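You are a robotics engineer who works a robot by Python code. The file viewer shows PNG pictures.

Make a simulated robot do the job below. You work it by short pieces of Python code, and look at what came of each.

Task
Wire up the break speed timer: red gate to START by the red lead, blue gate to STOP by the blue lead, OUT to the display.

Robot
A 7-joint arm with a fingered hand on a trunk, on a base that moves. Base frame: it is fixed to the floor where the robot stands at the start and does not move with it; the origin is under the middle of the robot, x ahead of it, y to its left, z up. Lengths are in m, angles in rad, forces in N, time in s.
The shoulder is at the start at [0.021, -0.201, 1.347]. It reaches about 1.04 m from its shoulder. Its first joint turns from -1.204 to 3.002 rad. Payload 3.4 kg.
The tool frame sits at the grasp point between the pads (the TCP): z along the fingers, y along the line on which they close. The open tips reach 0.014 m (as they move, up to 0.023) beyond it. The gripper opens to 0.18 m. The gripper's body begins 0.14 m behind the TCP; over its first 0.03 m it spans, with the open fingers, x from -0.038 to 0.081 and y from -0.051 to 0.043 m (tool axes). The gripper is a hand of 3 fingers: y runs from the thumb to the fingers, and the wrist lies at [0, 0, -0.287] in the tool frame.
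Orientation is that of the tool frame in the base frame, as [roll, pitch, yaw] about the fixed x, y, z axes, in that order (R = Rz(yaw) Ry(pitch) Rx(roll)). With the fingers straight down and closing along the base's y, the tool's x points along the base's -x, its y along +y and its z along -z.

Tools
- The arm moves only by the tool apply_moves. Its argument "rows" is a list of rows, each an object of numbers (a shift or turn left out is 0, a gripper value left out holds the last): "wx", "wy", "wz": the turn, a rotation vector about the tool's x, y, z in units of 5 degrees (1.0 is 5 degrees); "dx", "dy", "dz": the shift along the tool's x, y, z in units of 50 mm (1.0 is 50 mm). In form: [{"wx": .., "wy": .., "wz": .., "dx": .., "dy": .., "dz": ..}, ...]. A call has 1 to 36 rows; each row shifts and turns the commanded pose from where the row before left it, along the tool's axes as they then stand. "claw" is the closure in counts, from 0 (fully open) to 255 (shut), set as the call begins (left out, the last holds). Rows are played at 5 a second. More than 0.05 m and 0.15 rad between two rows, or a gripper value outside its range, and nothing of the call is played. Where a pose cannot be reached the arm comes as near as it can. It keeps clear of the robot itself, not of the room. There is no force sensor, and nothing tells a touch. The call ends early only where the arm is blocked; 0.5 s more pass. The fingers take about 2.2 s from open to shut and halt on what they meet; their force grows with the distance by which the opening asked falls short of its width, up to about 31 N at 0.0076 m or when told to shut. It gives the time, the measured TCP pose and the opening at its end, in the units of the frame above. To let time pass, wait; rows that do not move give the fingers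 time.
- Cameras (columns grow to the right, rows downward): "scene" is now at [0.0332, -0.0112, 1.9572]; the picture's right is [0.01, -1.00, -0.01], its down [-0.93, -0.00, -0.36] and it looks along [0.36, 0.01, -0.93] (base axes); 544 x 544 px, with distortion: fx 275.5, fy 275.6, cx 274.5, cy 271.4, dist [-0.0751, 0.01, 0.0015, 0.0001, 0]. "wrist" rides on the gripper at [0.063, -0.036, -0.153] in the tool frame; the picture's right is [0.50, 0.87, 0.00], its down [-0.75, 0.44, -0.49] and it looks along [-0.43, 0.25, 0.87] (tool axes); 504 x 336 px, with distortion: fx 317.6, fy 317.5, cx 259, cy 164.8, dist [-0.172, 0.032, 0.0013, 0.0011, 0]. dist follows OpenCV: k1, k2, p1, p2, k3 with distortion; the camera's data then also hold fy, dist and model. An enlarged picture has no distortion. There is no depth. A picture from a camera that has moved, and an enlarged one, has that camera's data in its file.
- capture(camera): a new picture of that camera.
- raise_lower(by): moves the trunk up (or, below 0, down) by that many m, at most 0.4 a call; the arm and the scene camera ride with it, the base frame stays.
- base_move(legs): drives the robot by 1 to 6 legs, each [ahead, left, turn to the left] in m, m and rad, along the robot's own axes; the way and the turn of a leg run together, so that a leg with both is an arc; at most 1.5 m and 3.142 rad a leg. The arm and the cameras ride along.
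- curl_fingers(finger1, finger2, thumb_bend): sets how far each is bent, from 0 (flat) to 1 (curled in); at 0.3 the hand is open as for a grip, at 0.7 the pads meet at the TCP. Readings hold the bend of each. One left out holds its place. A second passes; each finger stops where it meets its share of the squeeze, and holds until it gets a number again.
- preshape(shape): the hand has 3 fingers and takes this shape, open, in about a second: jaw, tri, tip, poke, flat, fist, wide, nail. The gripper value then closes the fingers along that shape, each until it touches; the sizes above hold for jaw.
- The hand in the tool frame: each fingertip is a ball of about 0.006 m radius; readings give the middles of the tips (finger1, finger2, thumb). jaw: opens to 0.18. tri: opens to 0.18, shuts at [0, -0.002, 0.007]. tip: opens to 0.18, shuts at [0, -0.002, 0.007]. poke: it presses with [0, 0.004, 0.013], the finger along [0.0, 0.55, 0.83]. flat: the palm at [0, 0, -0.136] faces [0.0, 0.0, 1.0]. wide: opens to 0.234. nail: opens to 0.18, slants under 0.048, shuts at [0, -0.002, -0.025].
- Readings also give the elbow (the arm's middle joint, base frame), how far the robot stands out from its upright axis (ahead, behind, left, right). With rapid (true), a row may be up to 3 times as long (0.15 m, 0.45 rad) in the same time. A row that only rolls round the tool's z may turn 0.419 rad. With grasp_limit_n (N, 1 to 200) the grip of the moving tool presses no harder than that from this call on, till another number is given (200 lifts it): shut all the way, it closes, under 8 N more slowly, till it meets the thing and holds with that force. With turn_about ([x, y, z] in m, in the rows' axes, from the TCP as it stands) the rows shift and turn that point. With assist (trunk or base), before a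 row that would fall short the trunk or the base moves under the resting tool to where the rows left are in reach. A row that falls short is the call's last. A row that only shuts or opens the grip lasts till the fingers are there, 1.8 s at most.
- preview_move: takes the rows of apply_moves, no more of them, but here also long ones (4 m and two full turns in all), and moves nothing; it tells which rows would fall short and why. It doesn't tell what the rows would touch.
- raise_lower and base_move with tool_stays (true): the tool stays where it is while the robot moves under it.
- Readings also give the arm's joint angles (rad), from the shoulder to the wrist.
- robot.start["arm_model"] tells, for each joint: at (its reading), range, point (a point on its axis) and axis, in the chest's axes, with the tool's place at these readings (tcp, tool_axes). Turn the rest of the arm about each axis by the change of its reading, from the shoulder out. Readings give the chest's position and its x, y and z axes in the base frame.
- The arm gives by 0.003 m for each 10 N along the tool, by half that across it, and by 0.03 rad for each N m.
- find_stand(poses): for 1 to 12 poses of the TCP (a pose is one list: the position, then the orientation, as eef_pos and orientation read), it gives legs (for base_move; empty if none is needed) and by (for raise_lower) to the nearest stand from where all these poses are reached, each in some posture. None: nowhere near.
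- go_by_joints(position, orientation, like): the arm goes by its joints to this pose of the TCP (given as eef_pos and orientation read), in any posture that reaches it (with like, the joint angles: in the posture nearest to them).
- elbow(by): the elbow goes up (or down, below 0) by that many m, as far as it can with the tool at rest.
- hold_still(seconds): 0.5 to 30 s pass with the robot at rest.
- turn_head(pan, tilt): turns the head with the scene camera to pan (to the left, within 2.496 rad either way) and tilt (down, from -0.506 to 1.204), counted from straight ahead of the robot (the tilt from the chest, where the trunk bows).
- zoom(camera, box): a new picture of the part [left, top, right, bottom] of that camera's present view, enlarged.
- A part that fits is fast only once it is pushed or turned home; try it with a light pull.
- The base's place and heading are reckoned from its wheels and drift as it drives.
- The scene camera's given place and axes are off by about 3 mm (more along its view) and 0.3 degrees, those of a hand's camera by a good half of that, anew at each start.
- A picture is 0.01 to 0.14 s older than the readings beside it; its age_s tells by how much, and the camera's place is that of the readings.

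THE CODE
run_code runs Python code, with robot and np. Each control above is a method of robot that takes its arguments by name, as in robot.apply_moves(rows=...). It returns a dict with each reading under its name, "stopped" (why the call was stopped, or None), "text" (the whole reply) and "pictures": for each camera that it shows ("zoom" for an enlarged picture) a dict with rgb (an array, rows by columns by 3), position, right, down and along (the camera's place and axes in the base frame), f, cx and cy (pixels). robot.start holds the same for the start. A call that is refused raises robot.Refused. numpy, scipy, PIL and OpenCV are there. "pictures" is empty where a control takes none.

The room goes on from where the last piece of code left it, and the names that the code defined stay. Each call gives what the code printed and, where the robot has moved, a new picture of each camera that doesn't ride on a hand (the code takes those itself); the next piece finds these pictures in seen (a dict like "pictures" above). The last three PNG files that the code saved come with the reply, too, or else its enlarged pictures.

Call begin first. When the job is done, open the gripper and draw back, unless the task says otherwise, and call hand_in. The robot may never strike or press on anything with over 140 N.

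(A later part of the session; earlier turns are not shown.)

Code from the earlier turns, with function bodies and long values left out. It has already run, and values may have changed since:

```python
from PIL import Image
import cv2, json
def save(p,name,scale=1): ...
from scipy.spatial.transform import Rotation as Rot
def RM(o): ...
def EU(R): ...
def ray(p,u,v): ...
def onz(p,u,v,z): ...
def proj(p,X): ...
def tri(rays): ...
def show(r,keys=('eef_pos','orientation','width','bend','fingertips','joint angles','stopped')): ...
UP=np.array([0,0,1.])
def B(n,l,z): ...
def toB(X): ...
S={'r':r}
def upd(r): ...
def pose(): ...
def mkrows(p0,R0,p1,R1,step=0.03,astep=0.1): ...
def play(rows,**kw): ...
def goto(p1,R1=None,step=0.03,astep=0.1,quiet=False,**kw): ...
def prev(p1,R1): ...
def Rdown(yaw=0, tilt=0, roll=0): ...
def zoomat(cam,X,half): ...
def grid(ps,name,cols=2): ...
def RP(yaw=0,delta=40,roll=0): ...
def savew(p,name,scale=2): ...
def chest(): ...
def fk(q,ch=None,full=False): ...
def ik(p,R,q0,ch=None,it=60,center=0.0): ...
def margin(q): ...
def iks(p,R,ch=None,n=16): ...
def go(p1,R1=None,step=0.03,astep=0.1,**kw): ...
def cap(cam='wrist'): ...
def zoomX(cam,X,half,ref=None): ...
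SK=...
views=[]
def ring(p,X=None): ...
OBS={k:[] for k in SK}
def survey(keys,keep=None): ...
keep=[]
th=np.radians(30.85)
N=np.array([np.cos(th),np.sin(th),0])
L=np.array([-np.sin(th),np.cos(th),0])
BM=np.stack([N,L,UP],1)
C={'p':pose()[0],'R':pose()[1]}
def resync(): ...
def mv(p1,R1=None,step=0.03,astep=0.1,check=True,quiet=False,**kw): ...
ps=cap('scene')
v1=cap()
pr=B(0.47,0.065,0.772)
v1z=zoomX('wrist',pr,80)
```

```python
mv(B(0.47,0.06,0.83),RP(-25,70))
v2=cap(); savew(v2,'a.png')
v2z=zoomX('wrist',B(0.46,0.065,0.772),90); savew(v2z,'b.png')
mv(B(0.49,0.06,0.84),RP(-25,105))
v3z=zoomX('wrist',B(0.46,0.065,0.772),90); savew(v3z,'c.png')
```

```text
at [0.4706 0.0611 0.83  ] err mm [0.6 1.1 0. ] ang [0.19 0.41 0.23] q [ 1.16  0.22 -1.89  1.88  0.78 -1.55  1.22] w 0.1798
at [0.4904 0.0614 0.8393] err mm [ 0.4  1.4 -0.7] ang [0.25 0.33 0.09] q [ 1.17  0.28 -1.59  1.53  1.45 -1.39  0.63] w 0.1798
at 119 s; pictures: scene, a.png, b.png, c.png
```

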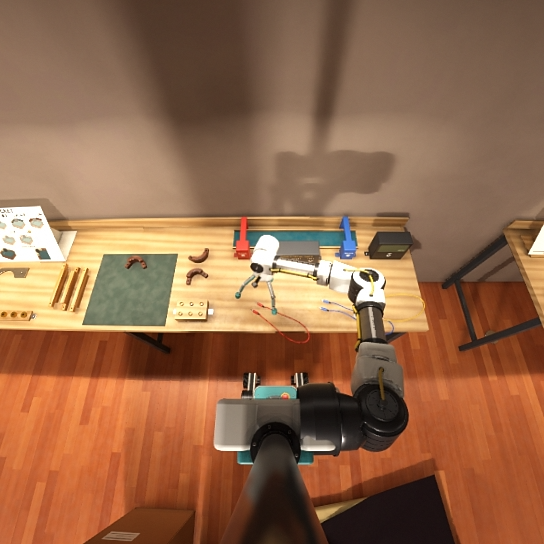

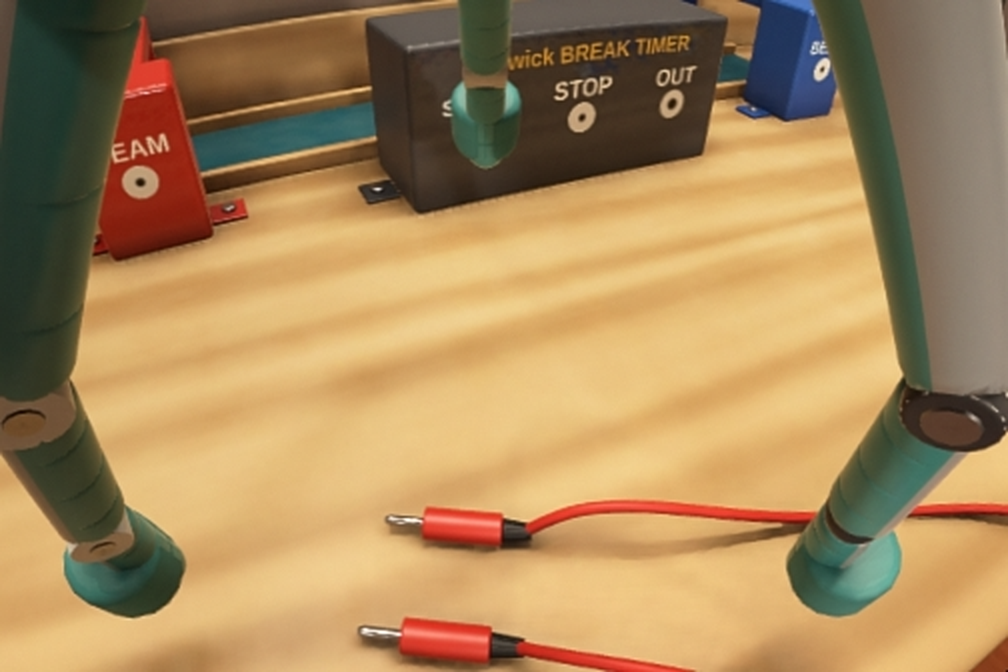

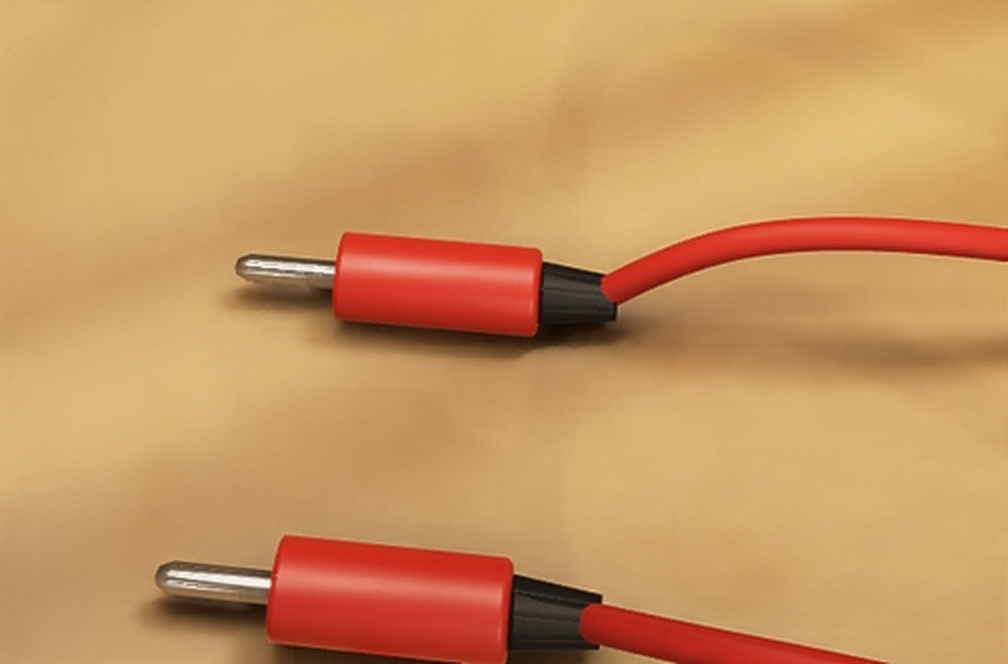

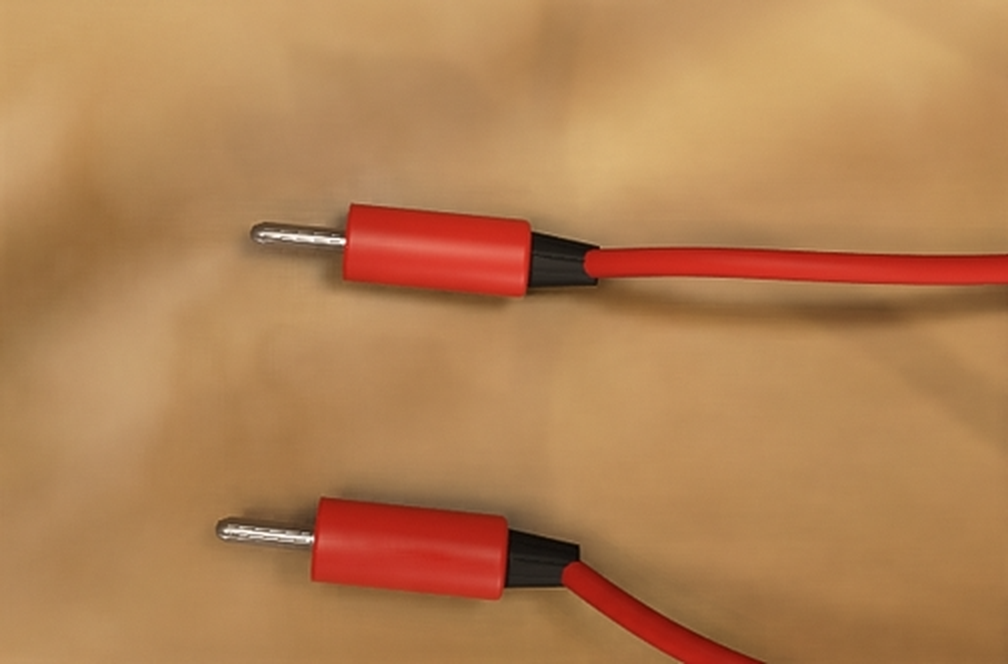

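```python
def wr(p,x,y,s=2):
    H,W=p['rgb'].shape[:2]
    return ray(p,W-1-((x+0.5)/s-0.5),H-1-((y+0.5)/s-0.5))
def wproj(p,X,s=2):
    H,W=p['rgb'].shape[:2]; u,v=proj(p,X)
    return np.array([(W-1-u+0.5)*s-0.5,(H-1-v+0.5)*s-0.5])
def T(name,*obs):
    X,res=tri([wr(*o) for o in obs]); print(name,toB(X),np.round(np.array(res)*1000,2)); return X
At=T('A tip',(v1z,450,210),(v2z,236,267),(v3z,250,233))
Af=T('A front',(v2z,339,276),(v3z,347,243))
Ar=T('A rear',(v2z,539,293),(v3z,529,258))
Ae=T('A boot',(v2z,616,299),(v3z,598,265))
Bt=T('B tip',(v1z,177,348),(v2z,155,578),(v3z,216,530))
Bf=T('B front',(v2z,276,588),(v3z,316,539))
Br=T('B rear',(v2z,510,612),(v3z,505,558))
print([np.linalg.norm(x) for x in (At-Af,Af-Ar,Ar-Ae,Bt-Bf,Bf-Br)])
for p,X,a,b in ((v3z,(Af+Ar)/2,(440,211),(433,288)),(v2z,(Af+Ar)/2,(443,240),(435,329)),(v3z,At,(300,225),(298,248))):
    o,d1=wr(p,*a); o,d2=wr(p,*b); print(np.linalg.norm(d1-d2)*np.linalg.norm(X-o))
print(np.degrees(np.arctan2(*toB(At-Ae)[1::-1])),np.degrees(np.arctan2(*toB(Bt-Br)[1::-1])))
```

```text
A tip [0.4848 0.0922 0.7651] [0.66 0.09 0.71]
A front [0.4784 0.0801 0.764 ] [0.14 0.14]
A rear [0.4654 0.057  0.7635] [0.17 0.17]
A boot [0.4603 0.0484 0.7637] [0.13 0.13]
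B tip [0.4499 0.1126 0.765 ] [0.56 0.13 0.56]
B front [0.4435 0.1005 0.7642] [0.17 0.17]
B rear [0.4302 0.0777 0.764 ] [0.08 0.08]
[np.float64(0.013806139261775152), np.float64(0.02643460146113132), np.float64(0.010039591758707306), np.float64(0.013741415111464218), np.float64(0.026425356344462685)]
0.01096828850034222
0.01123973549150863
0.0032729503763034187
60.77484151108189 60.503489934704454
at 119 s; pictures: none, as the robot has not moved
```

```python
def gpt(r=0.0133): return np.array([0.5*r*np.cos(np.radians(30)),-0.25*r,0.007])
def mvg(X,R,r=0.0133,**kw): return mv(np.array(X)-R@gpt(r),R,**kw)
def tips():
    p,R=pose(); return np.array([toB(p+R@np.array(t)) for t in S['r']['fingertips']])
def still(n=3,**kw): return upd(robot.apply_moves(rows=[{'dx':0}]*n,**kw))
Rg=RP(60.6,38)
mv(B(0.52,0.06,0.88),RP(30,70),claw=228)
mvg(B(0.55,0.07,0.84),Rg)
mvg(B(0.55,0.07,0.785),Rg)
print(S['r']['fingertips'],tips())
ims=[]
for z in (0.778,0.774,0.771,0.768,0.766):
    mvg(B(0.55,0.07,z),Rg,check=False,step=0.003); print(z,tips()[:,2],S['r']['fingertips'])
    ims.append(zoomX('wrist',pose()[0],70)['rgb'][::-1,::-1])
    if pose()[0][2]-C['p'][2]>0.0022: break
grid(ims,'a.png')
```

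```text
at [0.5212 0.0613 0.8792] err mm [ 1.2  1.3 -0.8] ang [0.09 0.1  0.17] q [ 1.26  0.44 -1.84  1.98  0.8  -1.19  0.16] w 0.0186
at [0.5483 0.0691 0.848 ] err mm [-1.   0.3 -1.5] ang [-0.01  0.06  0.29] q [ 0.98  0.7  -1.82  1.78  0.18 -0.29 -0.17] w 0.0189
at [0.5488 0.0681 0.7934] err mm [-0.5 -0.6 -1.1] ang [0.11 0.1  0.17] q [ 0.86  0.64 -1.76  1.64  0.12 -0.21 -0.2 ] w 0.0189
[[0.0138, 0.0076, 0.0073], [-0.0141, 0.0083, 0.0077], [-0.0004, -0.0163, 0.0066]] [[0.5374 0.0754 0.7825]
 [0.5566 0.0823 0.8016]
 [0.5615 0.0615 0.7832]]
at [0.5483 0.0698 0.7865] err mm [-1.   1.1 -1. ] ang [0.06 0.14 0.25] q [ 0.84  0.63 -1.75  1.62  0.12 -0.2  -0.2 ] w 0.0189
0.778 [0.7756 0.7946 0.7762] [[0.0138, 0.0076, 0.0073], [-0.0141, 0.0083, 0.0077], [-0.0004, -0.0163, 0.0066]]
at [0.5482 0.0691 0.782 ] err mm [-1.1  0.3 -1.5] ang [0.06 0.14 0.25] q [ 0.83  0.63 -1.75  1.6   0.11 -0.2  -0.2 ] w 0.0189
0.774 [0.7711 0.7901 0.7717] [[0.0138, 0.0076, 0.0073], [-0.0141, 0.0083, 0.0077], [-0.0004, -0.0163, 0.0066]]
at [0.5479 0.0684 0.7791] err mm [-1.4 -0.3 -1.4] ang [0.06 0.14 0.25] q [ 0.83  0.63 -1.74  1.6   0.11 -0.19 -0.21] w 0.0189
0.771 [0.7682 0.7872 0.7688] [[0.0138, 0.0076, 0.0073], [-0.0141, 0.0083, 0.0077], [-0.0004, -0.0163, 0.0066]]
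at [0.55   0.0682 0.7776] err mm [ 0.7 -0.5  0.1] ang [0.17 0.06 0.21] q [ 0.82  0.62 -1.74  1.59  0.11 -0.19 -0.21] w 0.0189
0.768 [0.7667 0.7858 0.7671] [[0.0138, 0.0076, 0.0073], [-0.0141, 0.0083, 0.0077], [0.0003, -0.0149, 0.0071]]
at [0.5488 0.0693 0.7779] err mm [-0.5  0.5  2.4] ang [ 0.11 -0.02  0.19] q [ 0.82  0.62 -1.74  1.58  0.11 -0.19 -0.21] w 0.018
0.766 [0.7674 0.7861 0.7679] [[0.0134, 0.0096, 0.0083], [-0.0141, 0.0083, 0.0077], [0.0006, -0.0134, 0.007]]
at 128 s; pictures: scene, a.png
```

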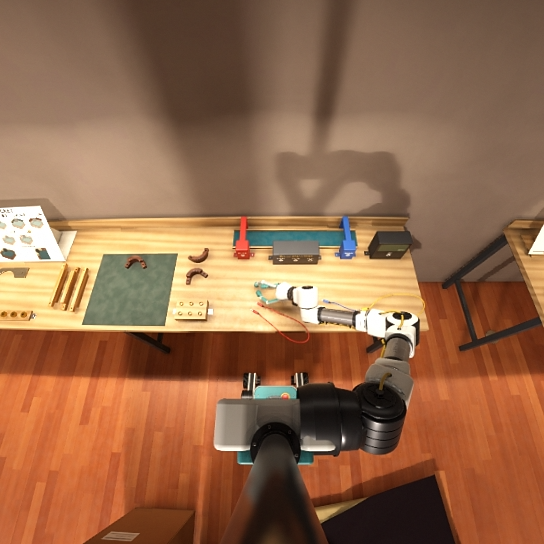

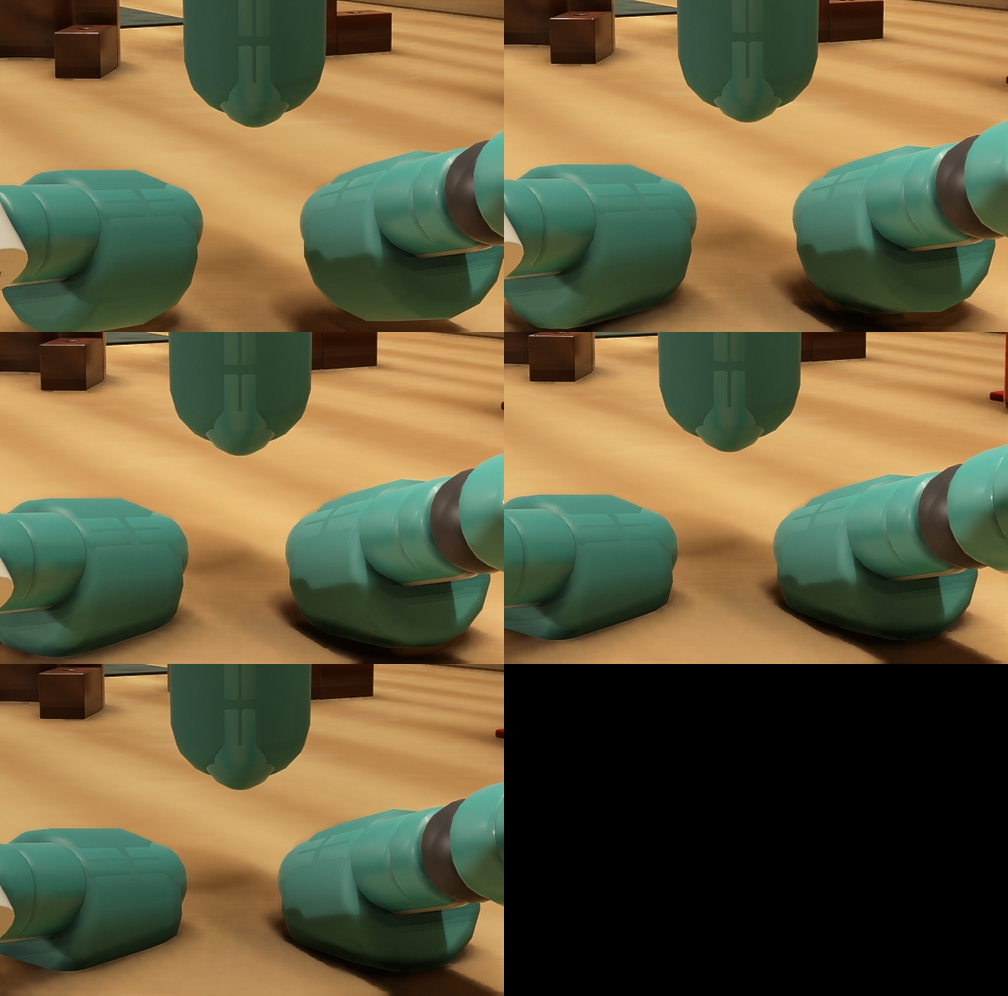

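```python
mvg(B(0.55,0.07,0.81),Rg,step=0.015)
def hd(yaw): return BM@np.array([np.cos(np.radians(yaw)),np.sin(np.radians(yaw)),0])
yawB=60.3; Rg=RP(yawB,38); G=Bf-hd(yawB)*0.019; G[2]=0.767
mvg(G+UP*0.045,Rg)
mvg(G+UP*0.018,Rg,step=0.01)
def look(name='a.png',half=70,off=(0,0,0.007),s=2):
    p,R=pose(); z=zoomX('wrist',p+R@np.array(off),half); savew(z,name,s); return z
z=look(); print(wproj(z,Bt),wproj(z,Bf),wproj(z,Br),[wproj(z,BM@t) for t in tips()])
savew(cap(),'b.png')
```

```text
at [0.5475 0.0687 0.8186] err mm [-1.8 -0.1 -0.9] ang [-0.04  0.17  0.17] q [ 0.91  0.67 -1.79  1.71  0.15 -0.25 -0.18] w 0.0196
at [0.4318 0.0829 0.8228] err mm [-1.6  0.2  1.3] ang [-0.07  0.28  0.01] q [ 0.67  0.74 -1.69  1.97 -0.09 -0.47 -0.14] w 0.0196
at [0.431  0.0826 0.7953] err mm [-2.3 -0.2  0.8] ang [0.09 0.33 0.11] q [ 0.61  0.72 -1.66  1.88 -0.13 -0.41 -0.14] w 0.0196
[530.1159 514.8303] [534.0324 573.8375] [529.0314 697.9577] [array([322.6501, 424.6451]), array([506.7491, 148.1366]), array([682.9508, 411.0459])]
at 132 s; pictures: scene, a.png, b.png
```

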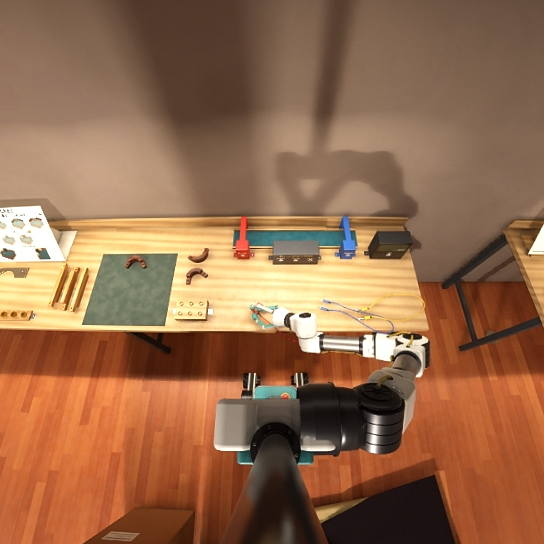

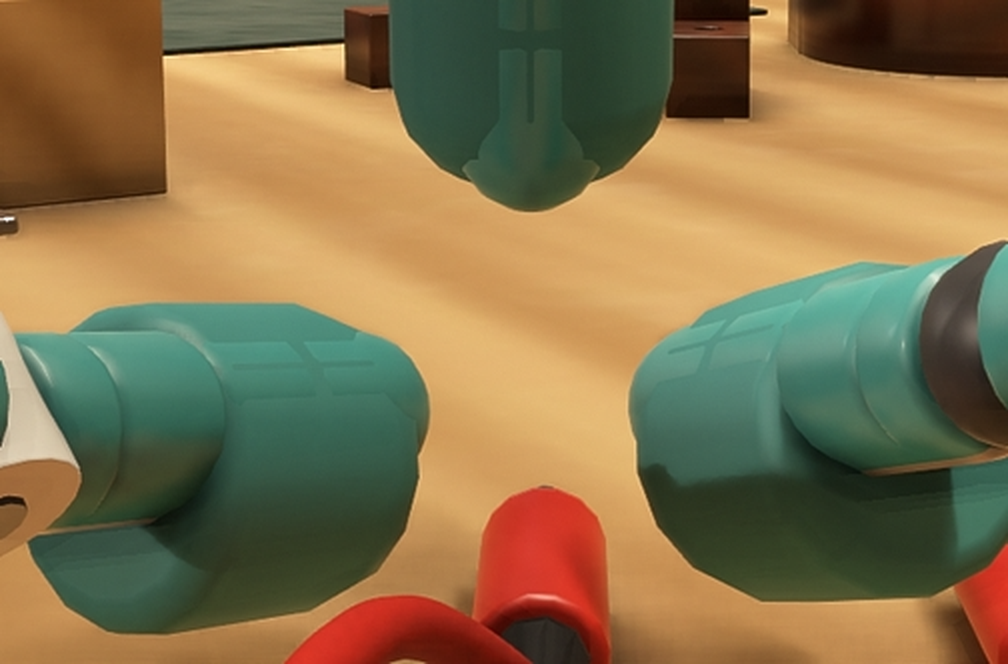

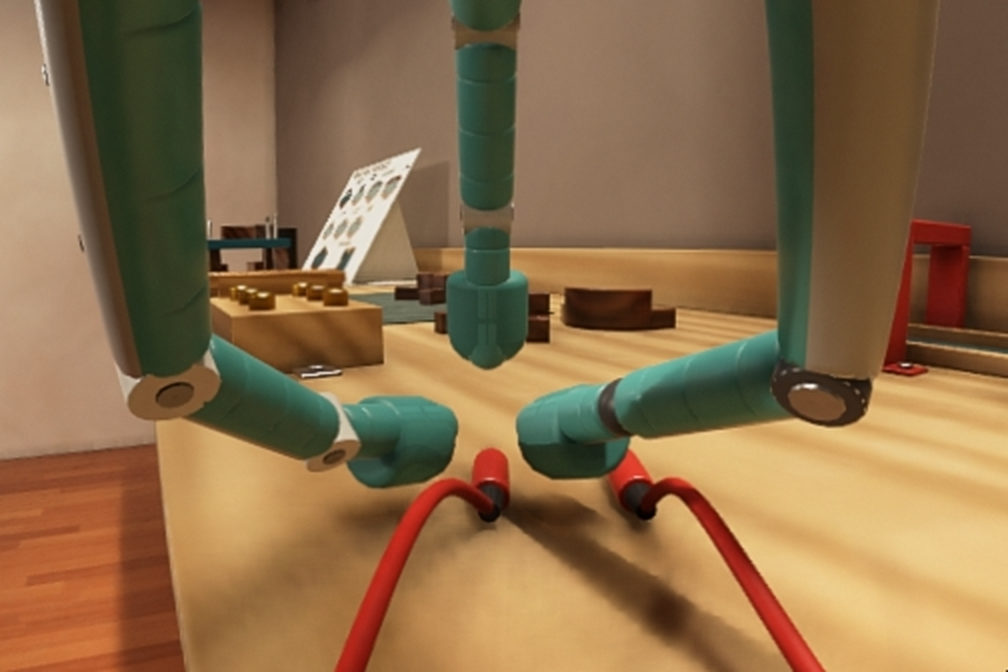

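```python
def lf(yaw): return hd(yaw+90)
DEL=46
Rg=RP(yawB,DEL); G2=G-lf(yawB)*0.001
mvg(G2+UP*0.018,Rg,step=0.01)
mvg(G2+UP*0.008,Rg,step=0.005)
z=look('a.png')
print(tips(),S['r']['fingertips'])
```

```text
at [0.4329 0.0835 0.7955] err mm [-2.   0.1  0.8] ang [ 0.26  0.07 -0.03] q [ 0.8   0.68 -1.82  1.94  0.06 -0.58 -0.16] w 0.0196
at [0.4342 0.083  0.7844] err mm [-0.7 -0.4 -0.3] ang [ 0.19  0.23 -0.03] q [ 0.78  0.67 -1.81  1.91  0.05 -0.56 -0.16] w 0.0196
[[0.4214 0.0897 0.7731]
 [0.4426 0.0979 0.7902]
 [0.4458 0.0755 0.7743]] [[0.0143, 0.0083, 0.0078], [-0.0141, 0.0083, 0.0077], [-0.0004, -0.0157, 0.0067]]
at 134 s; pictures: scene, a.png
```

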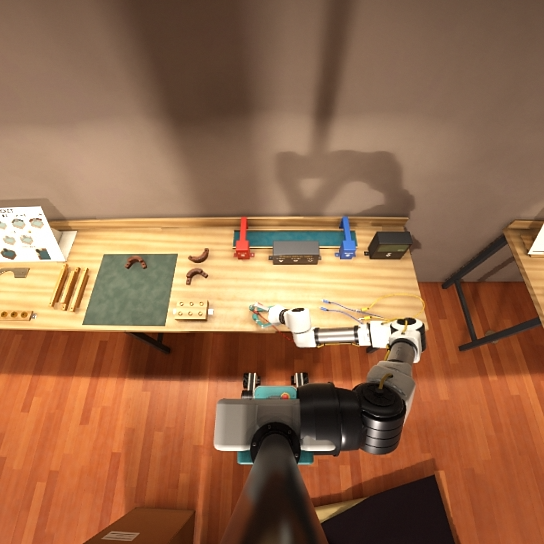

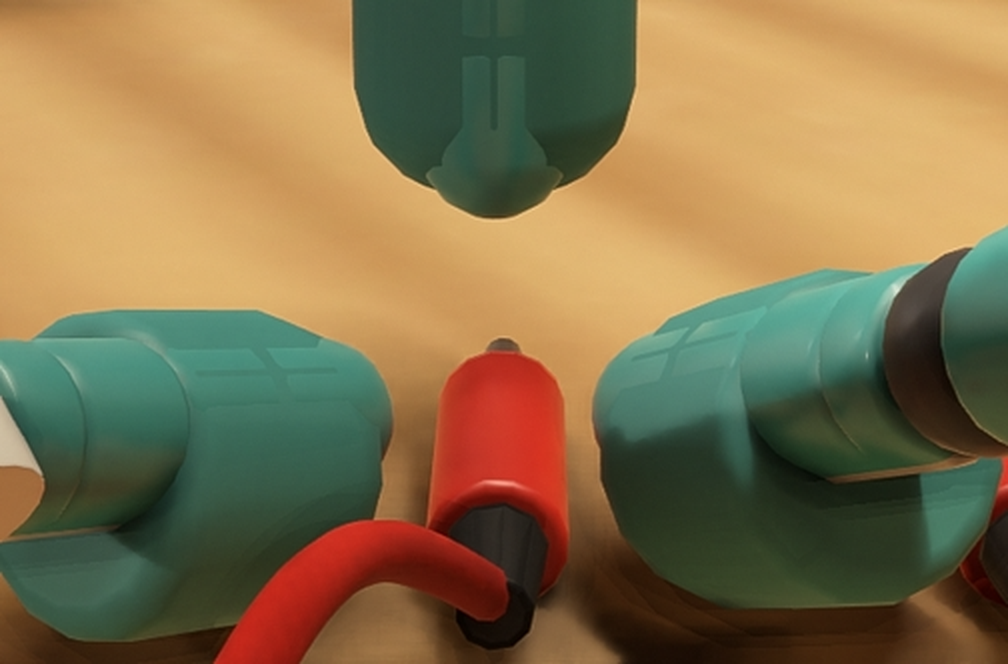

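```python
G2=G2-lf(yawB)*0.0004
mvg(G2+UP*0.0005,Rg,step=0.004,check=False)
print(tips(),S['r']['fingertips'])
z0=look('a.png')
r=upd(robot.curl_fingers(finger1=0.7,thumb_bend=0.7)); show(r)
r=upd(robot.hold_still(seconds=0.6)); show(r); print(tips())
z1=look('b.png')
```

```text
at [0.4333 0.0837 0.7783] err mm [-1.9  0.5  1.1] ang [ 0.04  0.23 -0.13] q [ 0.77  0.67 -1.81  1.89  0.04 -0.55 -0.16] w 0.0197
[[0.4206 0.0904 0.767 ]
 [0.4418 0.0986 0.7841]
 [0.4449 0.0762 0.7682]] [[0.0143, 0.0083, 0.0078], [-0.0141, 0.0083, 0.0077], [-0.0004, -0.0157, 0.0067]]
eef_pos [0.33, 0.293, 0.7782] | orientation [2.689, 0.642, -2.231] | width 0.0034 | bend [0.68, 0.66, 0.7] | fingertips [[0.0077, 0.0064, 0.0104], [-0.0141, 0.0083, 0.0077], [-0.0001, -0.0092, 0.0092]] | joint angles [0.766, 0.667, -1.806, 1.894, 0.04, -0.548, -0.162] | stopped None | 
eef_pos [0.33, 0.293, 0.7782] | orientation [2.689, 0.642, -2.231] | width 0.0034 | bend [0.68, 0.66, 0.7] | fingertips [[0.0077, 0.0064, 0.0104], [-0.0141, 0.0083, 0.0077], [-0.0001, -0.0092, 0.0092]] | joint angles [0.766, 0.667, -1.806, 1.894, 0.04, -0.548, -0.162] | stopped None | 
[[0.4277 0.0911 0.7683]
 [0.442  0.0972 0.784 ]
 [0.442  0.0811 0.7684]]
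at 136 s; pictures: scene, a.png, b.png
```

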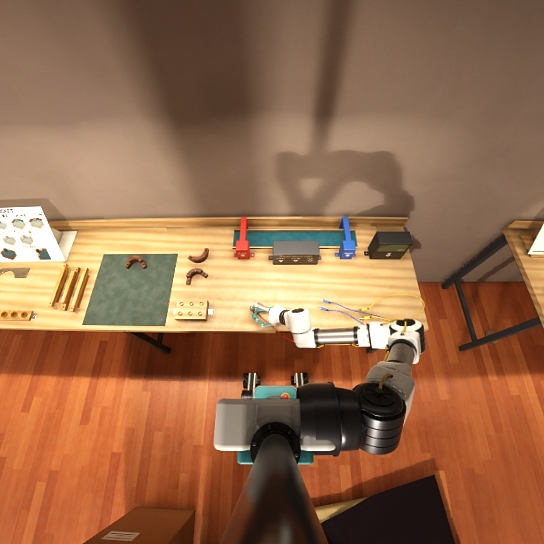

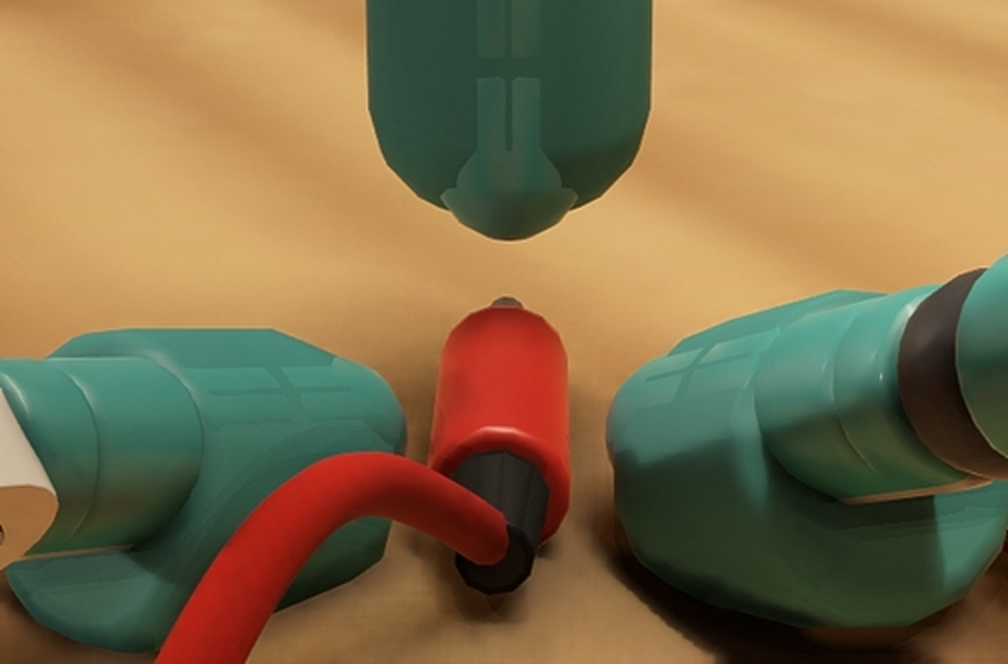

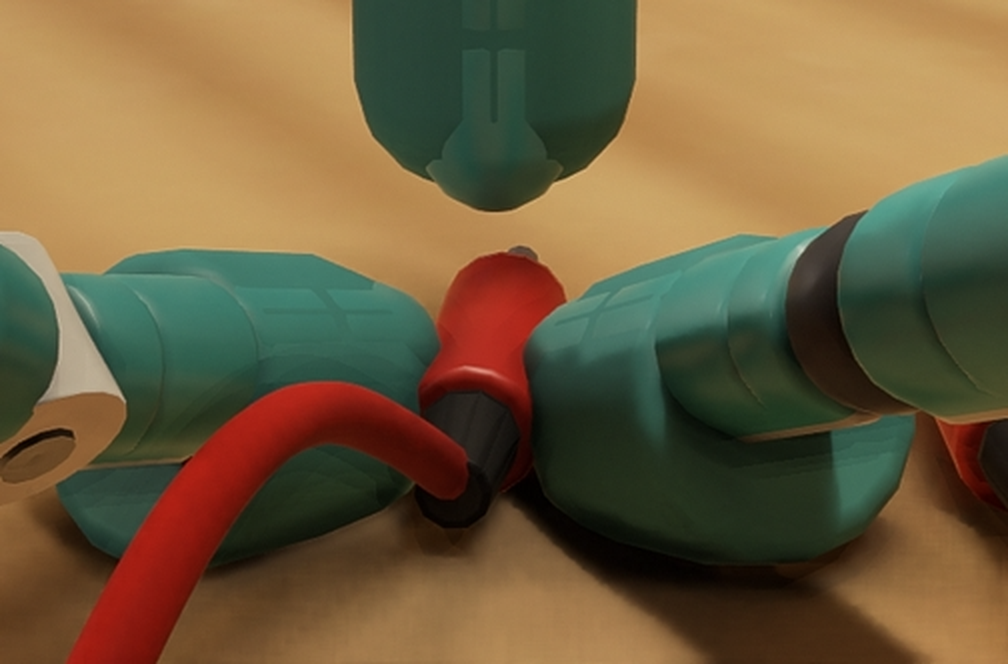

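```python
mvg(G2+UP*0.015,Rg,step=0.005,check=False); z=look('a.png')
mvg(G2+UP*0.05,Rg,step=0.008,check=False); 
r=upd(robot.hold_still(seconds=2)); show(r)
z=look('b.png')
zs=zoomX('scene',pose()[0],35); save(zs,'c.png',1.5)
```

```text
at [0.4344 0.0834 0.7919] err mm [-0.8  0.2  0.2] ang [ 0.04  0.23 -0.13] q [ 0.79  0.68 -1.81  1.93  0.06 -0.57 -0.17] w 0.0036
at [0.4345 0.0837 0.8263] err mm [-0.7  0.5 -0.4] ang [ 0.04  0.23 -0.13] q [ 0.85  0.7  -1.82  2.03  0.12 -0.63 -0.18] w 0.0036
eef_pos [0.3301, 0.295, 0.8261] | orientation [2.689, 0.642, -2.231] | width 0.0036 | bend [0.68, 0.66, 0.7] | fingertips [[0.0075, 0.0068, 0.0109], [-0.0141, 0.0083, 0.0077], [-0.0001, -0.0092, 0.0092]] | joint angles [0.852, 0.702, -1.822, 2.028, 0.119, -0.634, -0.176] | stopped None |
at 141 s; pictures: scene, a.png, b.png, c.png
```

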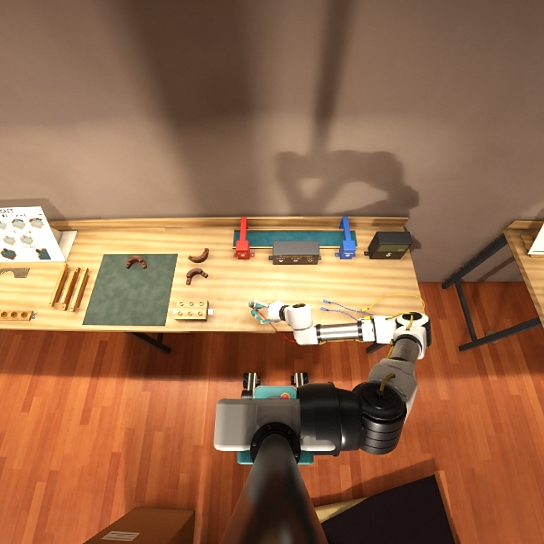

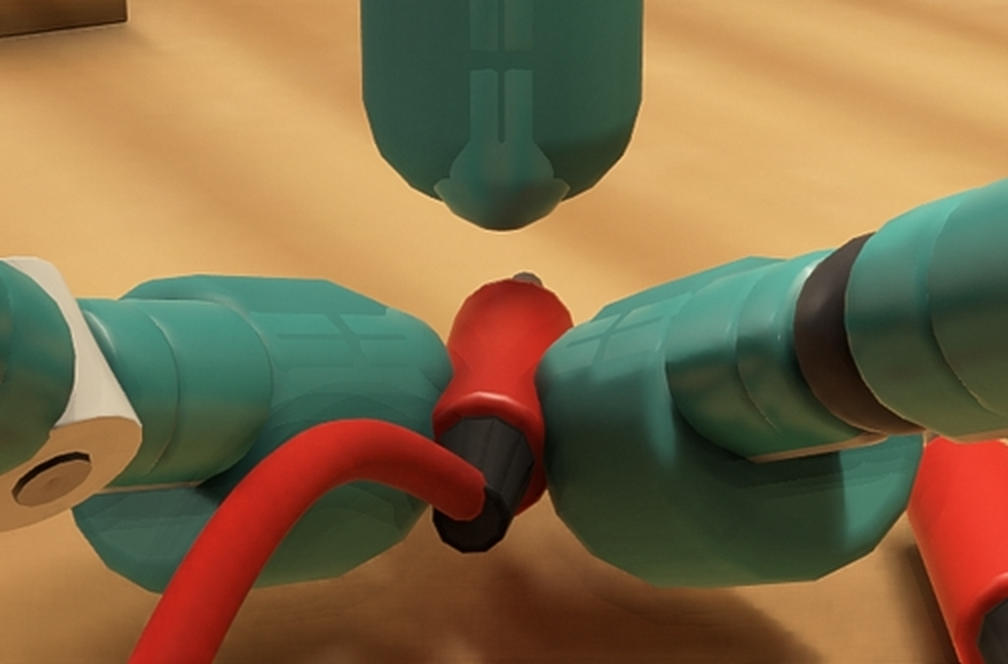

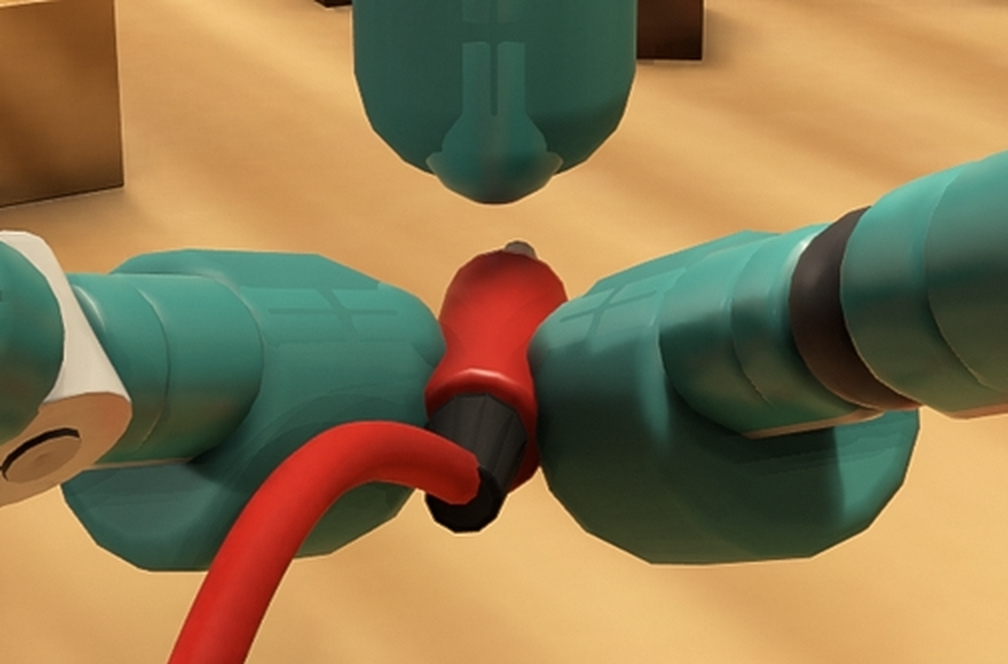

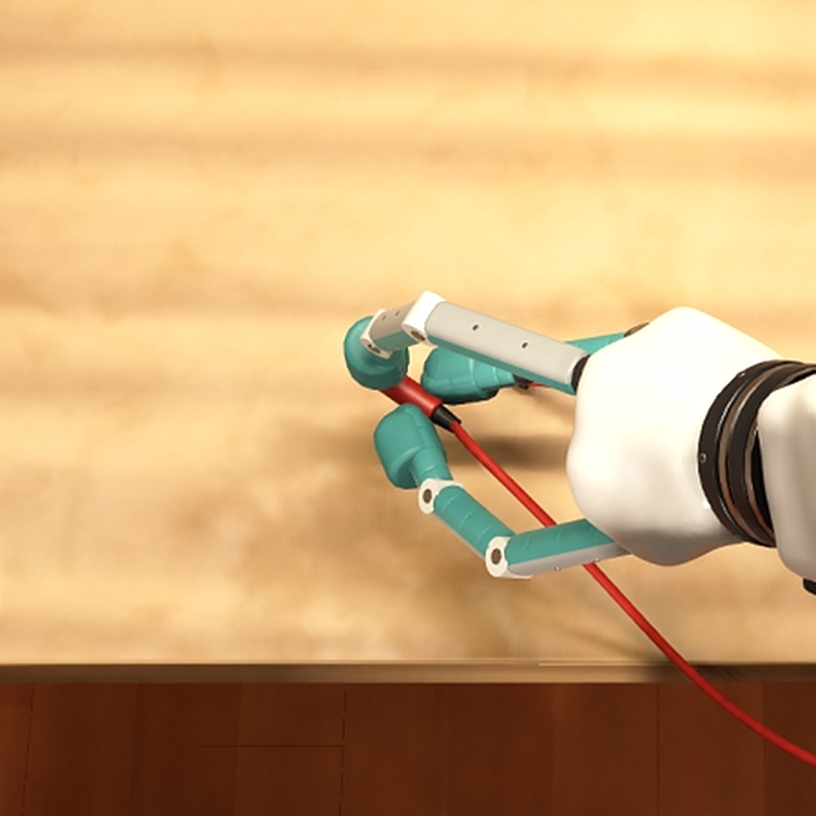

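```python
r=upd(robot.curl_fingers(finger2=0.15)); r=upd(robot.hold_still(seconds=1)); show(r)
BOX=[218,126,302,182]
def wz(box=None):
    z=robot.zoom(camera='wrist',box=box or BOX)['pictures']['zoom']; z['pose']=pose(); return z
print(proj(cap(),pose()[0]+pose()[1]@gpt(0.01)))
BOX=[220,112,304,168]
z=wz(); savew(z,'a.png'); print(z['f'],z['cx'],z['cy'],z['rgb'].shape)
zs=zoomX('scene',pose()[0],22); save(zs,'b.png',1.5)
```

```text
eef_pos [0.3301, 0.295, 0.8261] | orientation [2.689, 0.642, -2.231] | width 0.0036 | bend [0.68, 0.28, 0.7] | fingertips [[0.0075, 0.0068, 0.0109], [-0.0858, 0.0506, 0.0029], [-0.0001, -0.0092, 0.0092]] | joint angles [0.852, 0.702, -1.822, 2.028, 0.119, -0.634, -0.176] | stopped None | 
[259.3207 125.3255]
1863.5 234.2 312.8 (332, 504, 3)
at 143 s; pictures: scene, a.png, b.png
```

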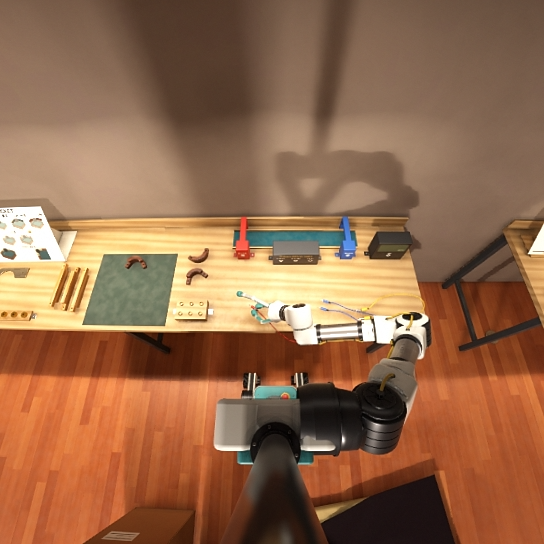

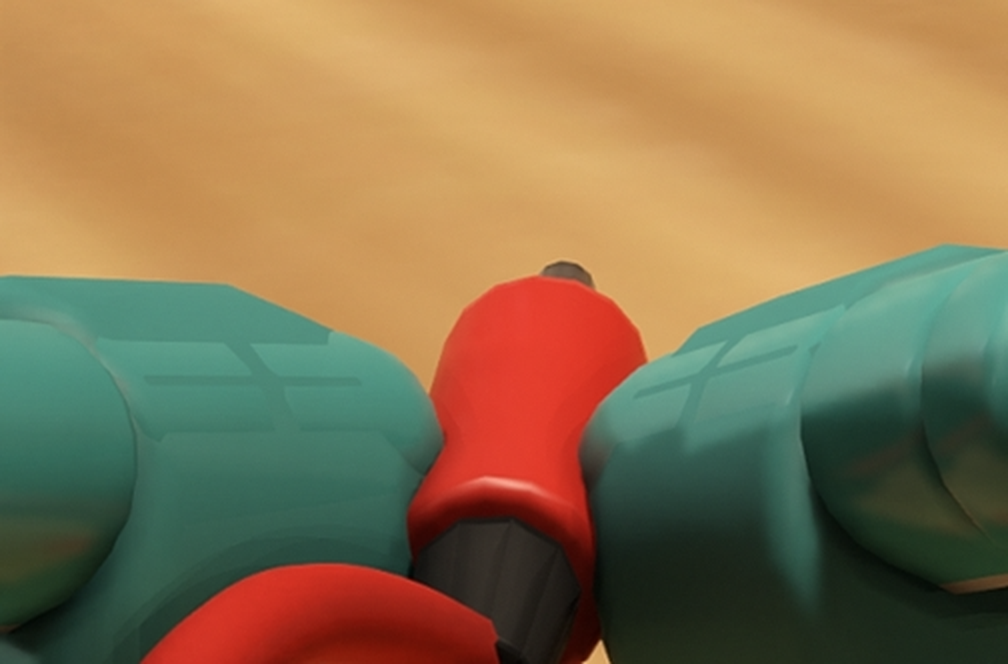

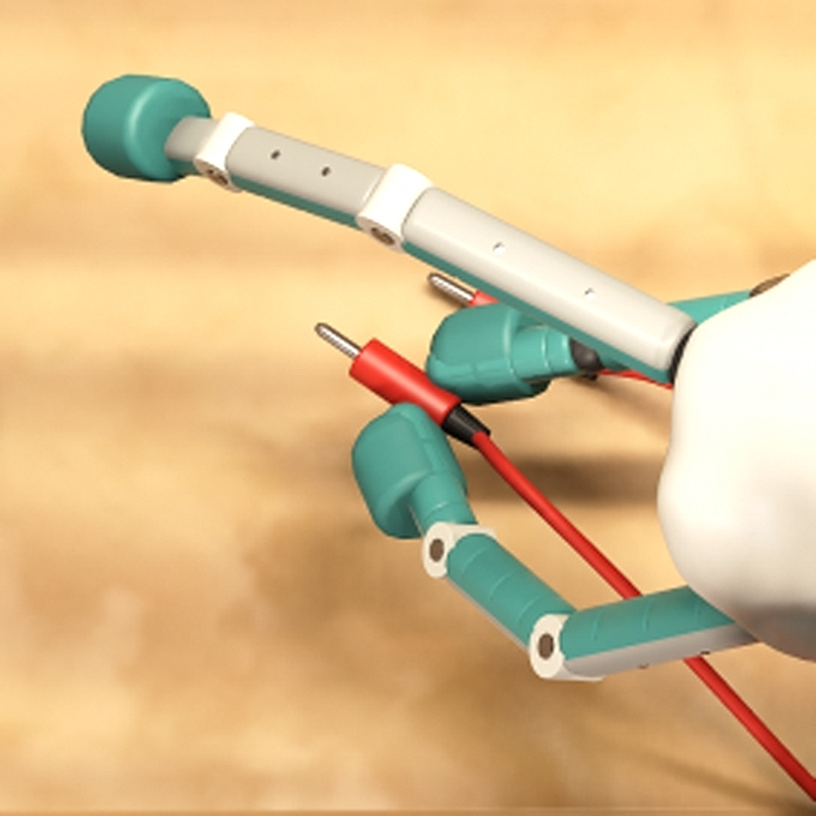

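```python
BOX=[212,102,312,168]
mvg(B(0.52,0.11,0.825),RP(35,DEL),step=0.015,astep=0.06)
mvg(B(0.61,0.156,0.812),RP(5,DEL),step=0.015,astep=0.06)
show(S['r'])
z=wz(); savew(z,'a.png')
zs=zoomX('scene',pose()[0],70); save(zs,'b.png',1.5)
savew(cap(),'c.png')
```

```text
at [0.518  0.1099 0.8329] err mm [-2.  -0.  -1.8] ang [-0.32  0.16 -0.21] q [ 0.76  0.48 -1.66  1.88  0.02 -1.    0.13] w 0.0036
at [0.6082 0.1565 0.8219] err mm [-1.7  0.5  0.2] ang [0.09 0.32 0.15] q [ 0.72  0.07 -1.52  1.42 -0.04 -1.28  0.42] w 0.0035
eef_pos [0.4419, 0.4462, 0.8219] | orientation [2.694, 0.64, 3.095] | width 0.0035 | bend [0.68, 0.28, 0.7] | fingertips [[0.0075, 0.0068, 0.0109], [-0.0858, 0.0506, 0.0029], [-0.0001, -0.0092, 0.0092]] | joint angles [0.721, 0.072, -1.522, 1.417, -0.042, -1.281, 0.421] | stopped None |
at 149 s; pictures: scene, a.png, b.png, c.png
```

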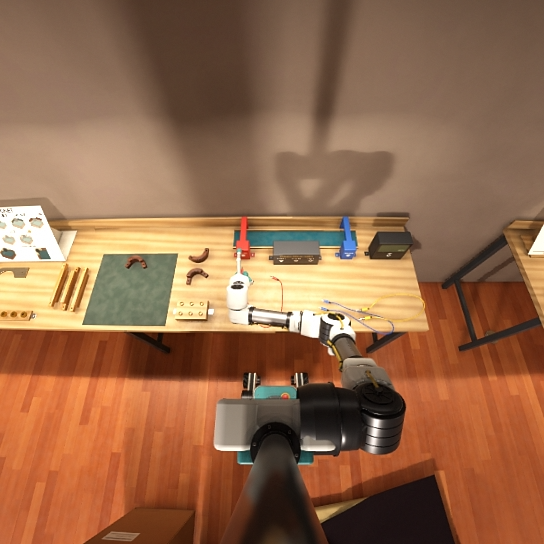

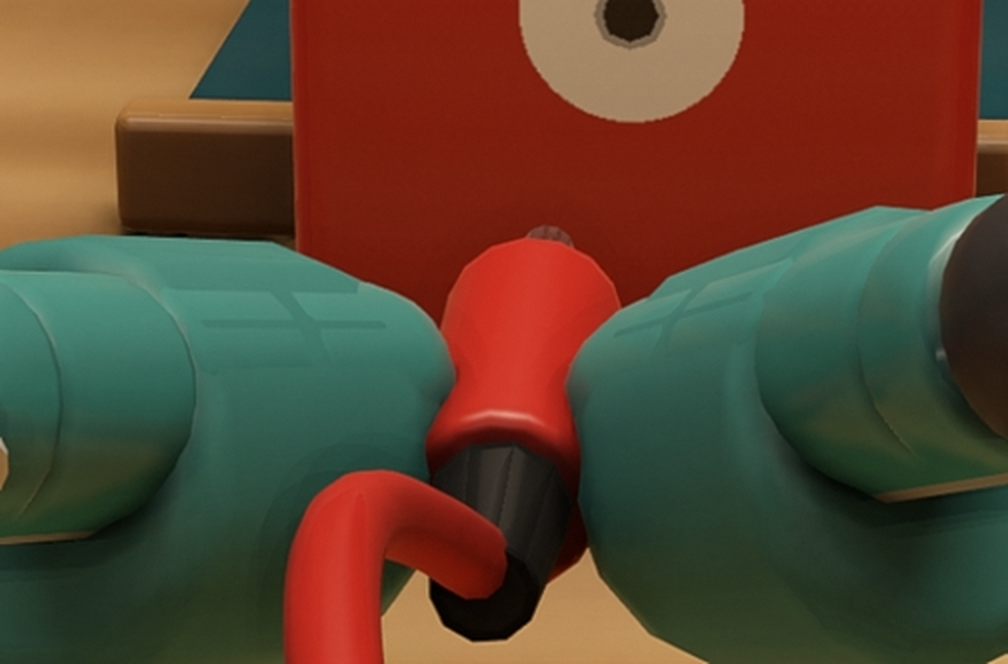

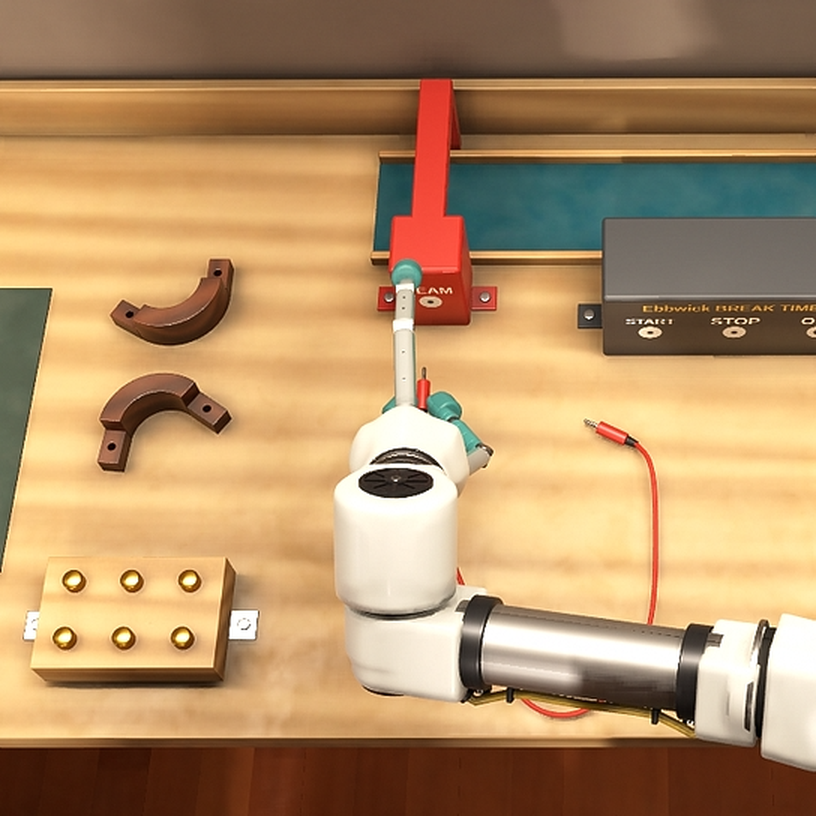

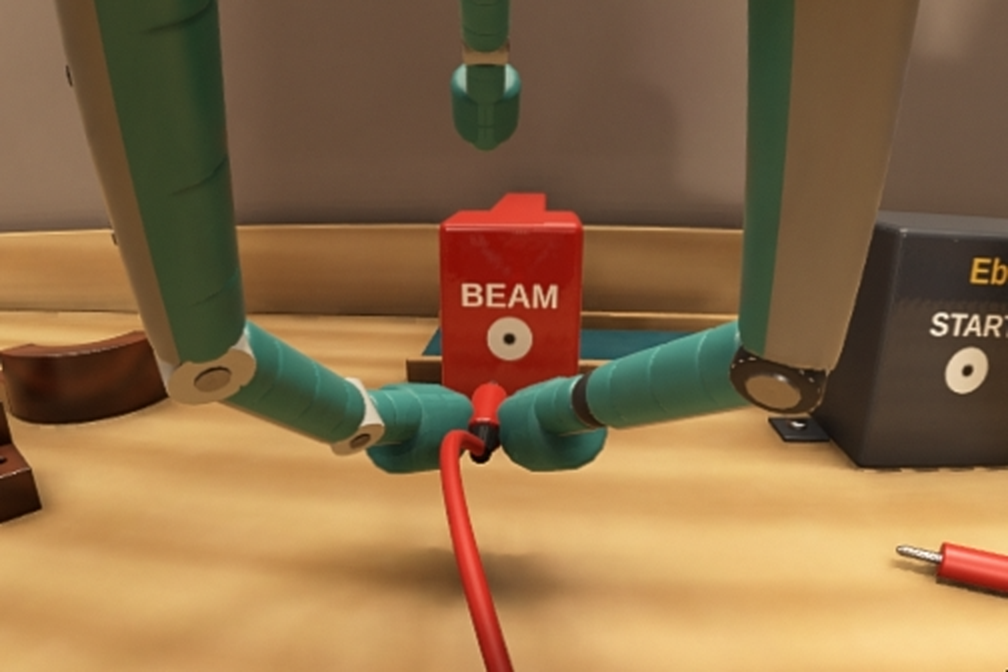

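```python
from scipy.optimize import least_squares
from PIL import ImageDraw
SM=dict(pin=0.0138,pr=0.00175,bl=0.0264,br=0.0055,boot=0.010,er=0.0029,sr=0.004)
def fitplug(z,tipc,bootc,dist,M=SM):
    o,d1=wr(z,*tipc); o,d2=wr(z,*bootc)
    Ln=M['pin']-M['pr']+M['bl']+M['boot']
    P1=o+d1*dist
    b=(P1-o)@d2; t=b-np.sqrt(b*b-(dist**2-Ln**2)); P2=o+d2*t
    a=(P1-P2)/Ln
    return P1+a*M['pr'],a
def circ(c,a,r,n=36):
    u=np.cross(a,UP); u/=np.linalg.norm(u); v=np.cross(a,u)
    return [c+r*(np.cos(t)*u+np.sin(t)*v) for t in np.linspace(0,2*np.pi,n+1)]
def overlay(z,name,tip=None,a=None,M=SM,hole=None,rr=(0.009,0.0021)):
    im=Image.fromarray(np.asarray(z['rgb']).astype(np.uint8)[::-1,::-1].copy()); im=im.resize((im.width*2,im.height*2),Image.LANCZOS); d=ImageDraw.Draw(im)
    if tip is not None:
        for s,r in ((M['pr'],M['pr']),(M['pin'],M['br']),(M['pin']+M['bl'],M['br']),(M['pin']+M['bl'],M['sr']),(M['pin']+M['bl']+M['boot'],M['er'])):
            d.line([tuple(wproj(z,x)) for x in circ(tip-a*s,a,r)],fill=(0,255,0),width=1)
    if hole is not None:
        for r in rr: d.line([tuple(wproj(z,x)) for x in circ(hole,N,r)],fill=(0,255,255),width=1)
    im.save(name)
p,R=pose(); pin_=BM@((tips()[0]+tips()[2])/2)
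for dist in (0.198,0.201,0.204,0.207):
    tip,a=fitplug(z,(550,251),(484.5,590),dist)
    print(dist,toB(tip),toB(a),np.degrees([np.arctan2(a@L,a@N),np.arcsin(a[2])]),'pinch behind tip',(tip-pin_)@a, toB((pin_-tip)-a*((pin_-tip)@a)))
tip,a=fitplug(z,(550,251),(484.5,590),0.201)
overlay(z,'a.png',tip,a,hole=SK['red'])
zs=zoomX('scene',B(0.67,0.156,0.81),22); save(zs,'b.png',2)
print(proj(zs,tip)*2,proj(zs,SK['red'])*2)
```

```text
0.198 [0.6375 0.1563 0.8122] [ 0.9996  0.0192 -0.0208] [ 1.1009 -1.194 ] pinch behind tip 0.02522498918962172 [-0.0001  0.0018 -0.0008]
0.201 [0.6403 0.1566 0.8112] [ 0.9997  0.0179 -0.0135] [ 1.0247 -0.7757] pinch behind tip 0.02804575135477355 [-0.      0.0016  0.0004]
0.204 [0.6431 0.1568 0.8101] [ 0.9998  0.0165 -0.0062] [ 0.9482 -0.3558] pinch behind tip 0.030849568696873383 [-0.      0.0014  0.0017]
0.207 [0.6459 0.157  0.8091] [0.9999 0.0152 0.0011] [0.8714 0.0657] pinch behind tip 0.03363586786038273 [-0.      0.0011  0.003 ]
[543.6002 677.7934] [567.1604 374.6524]
at 149 s; pictures: a.png, b.png
```

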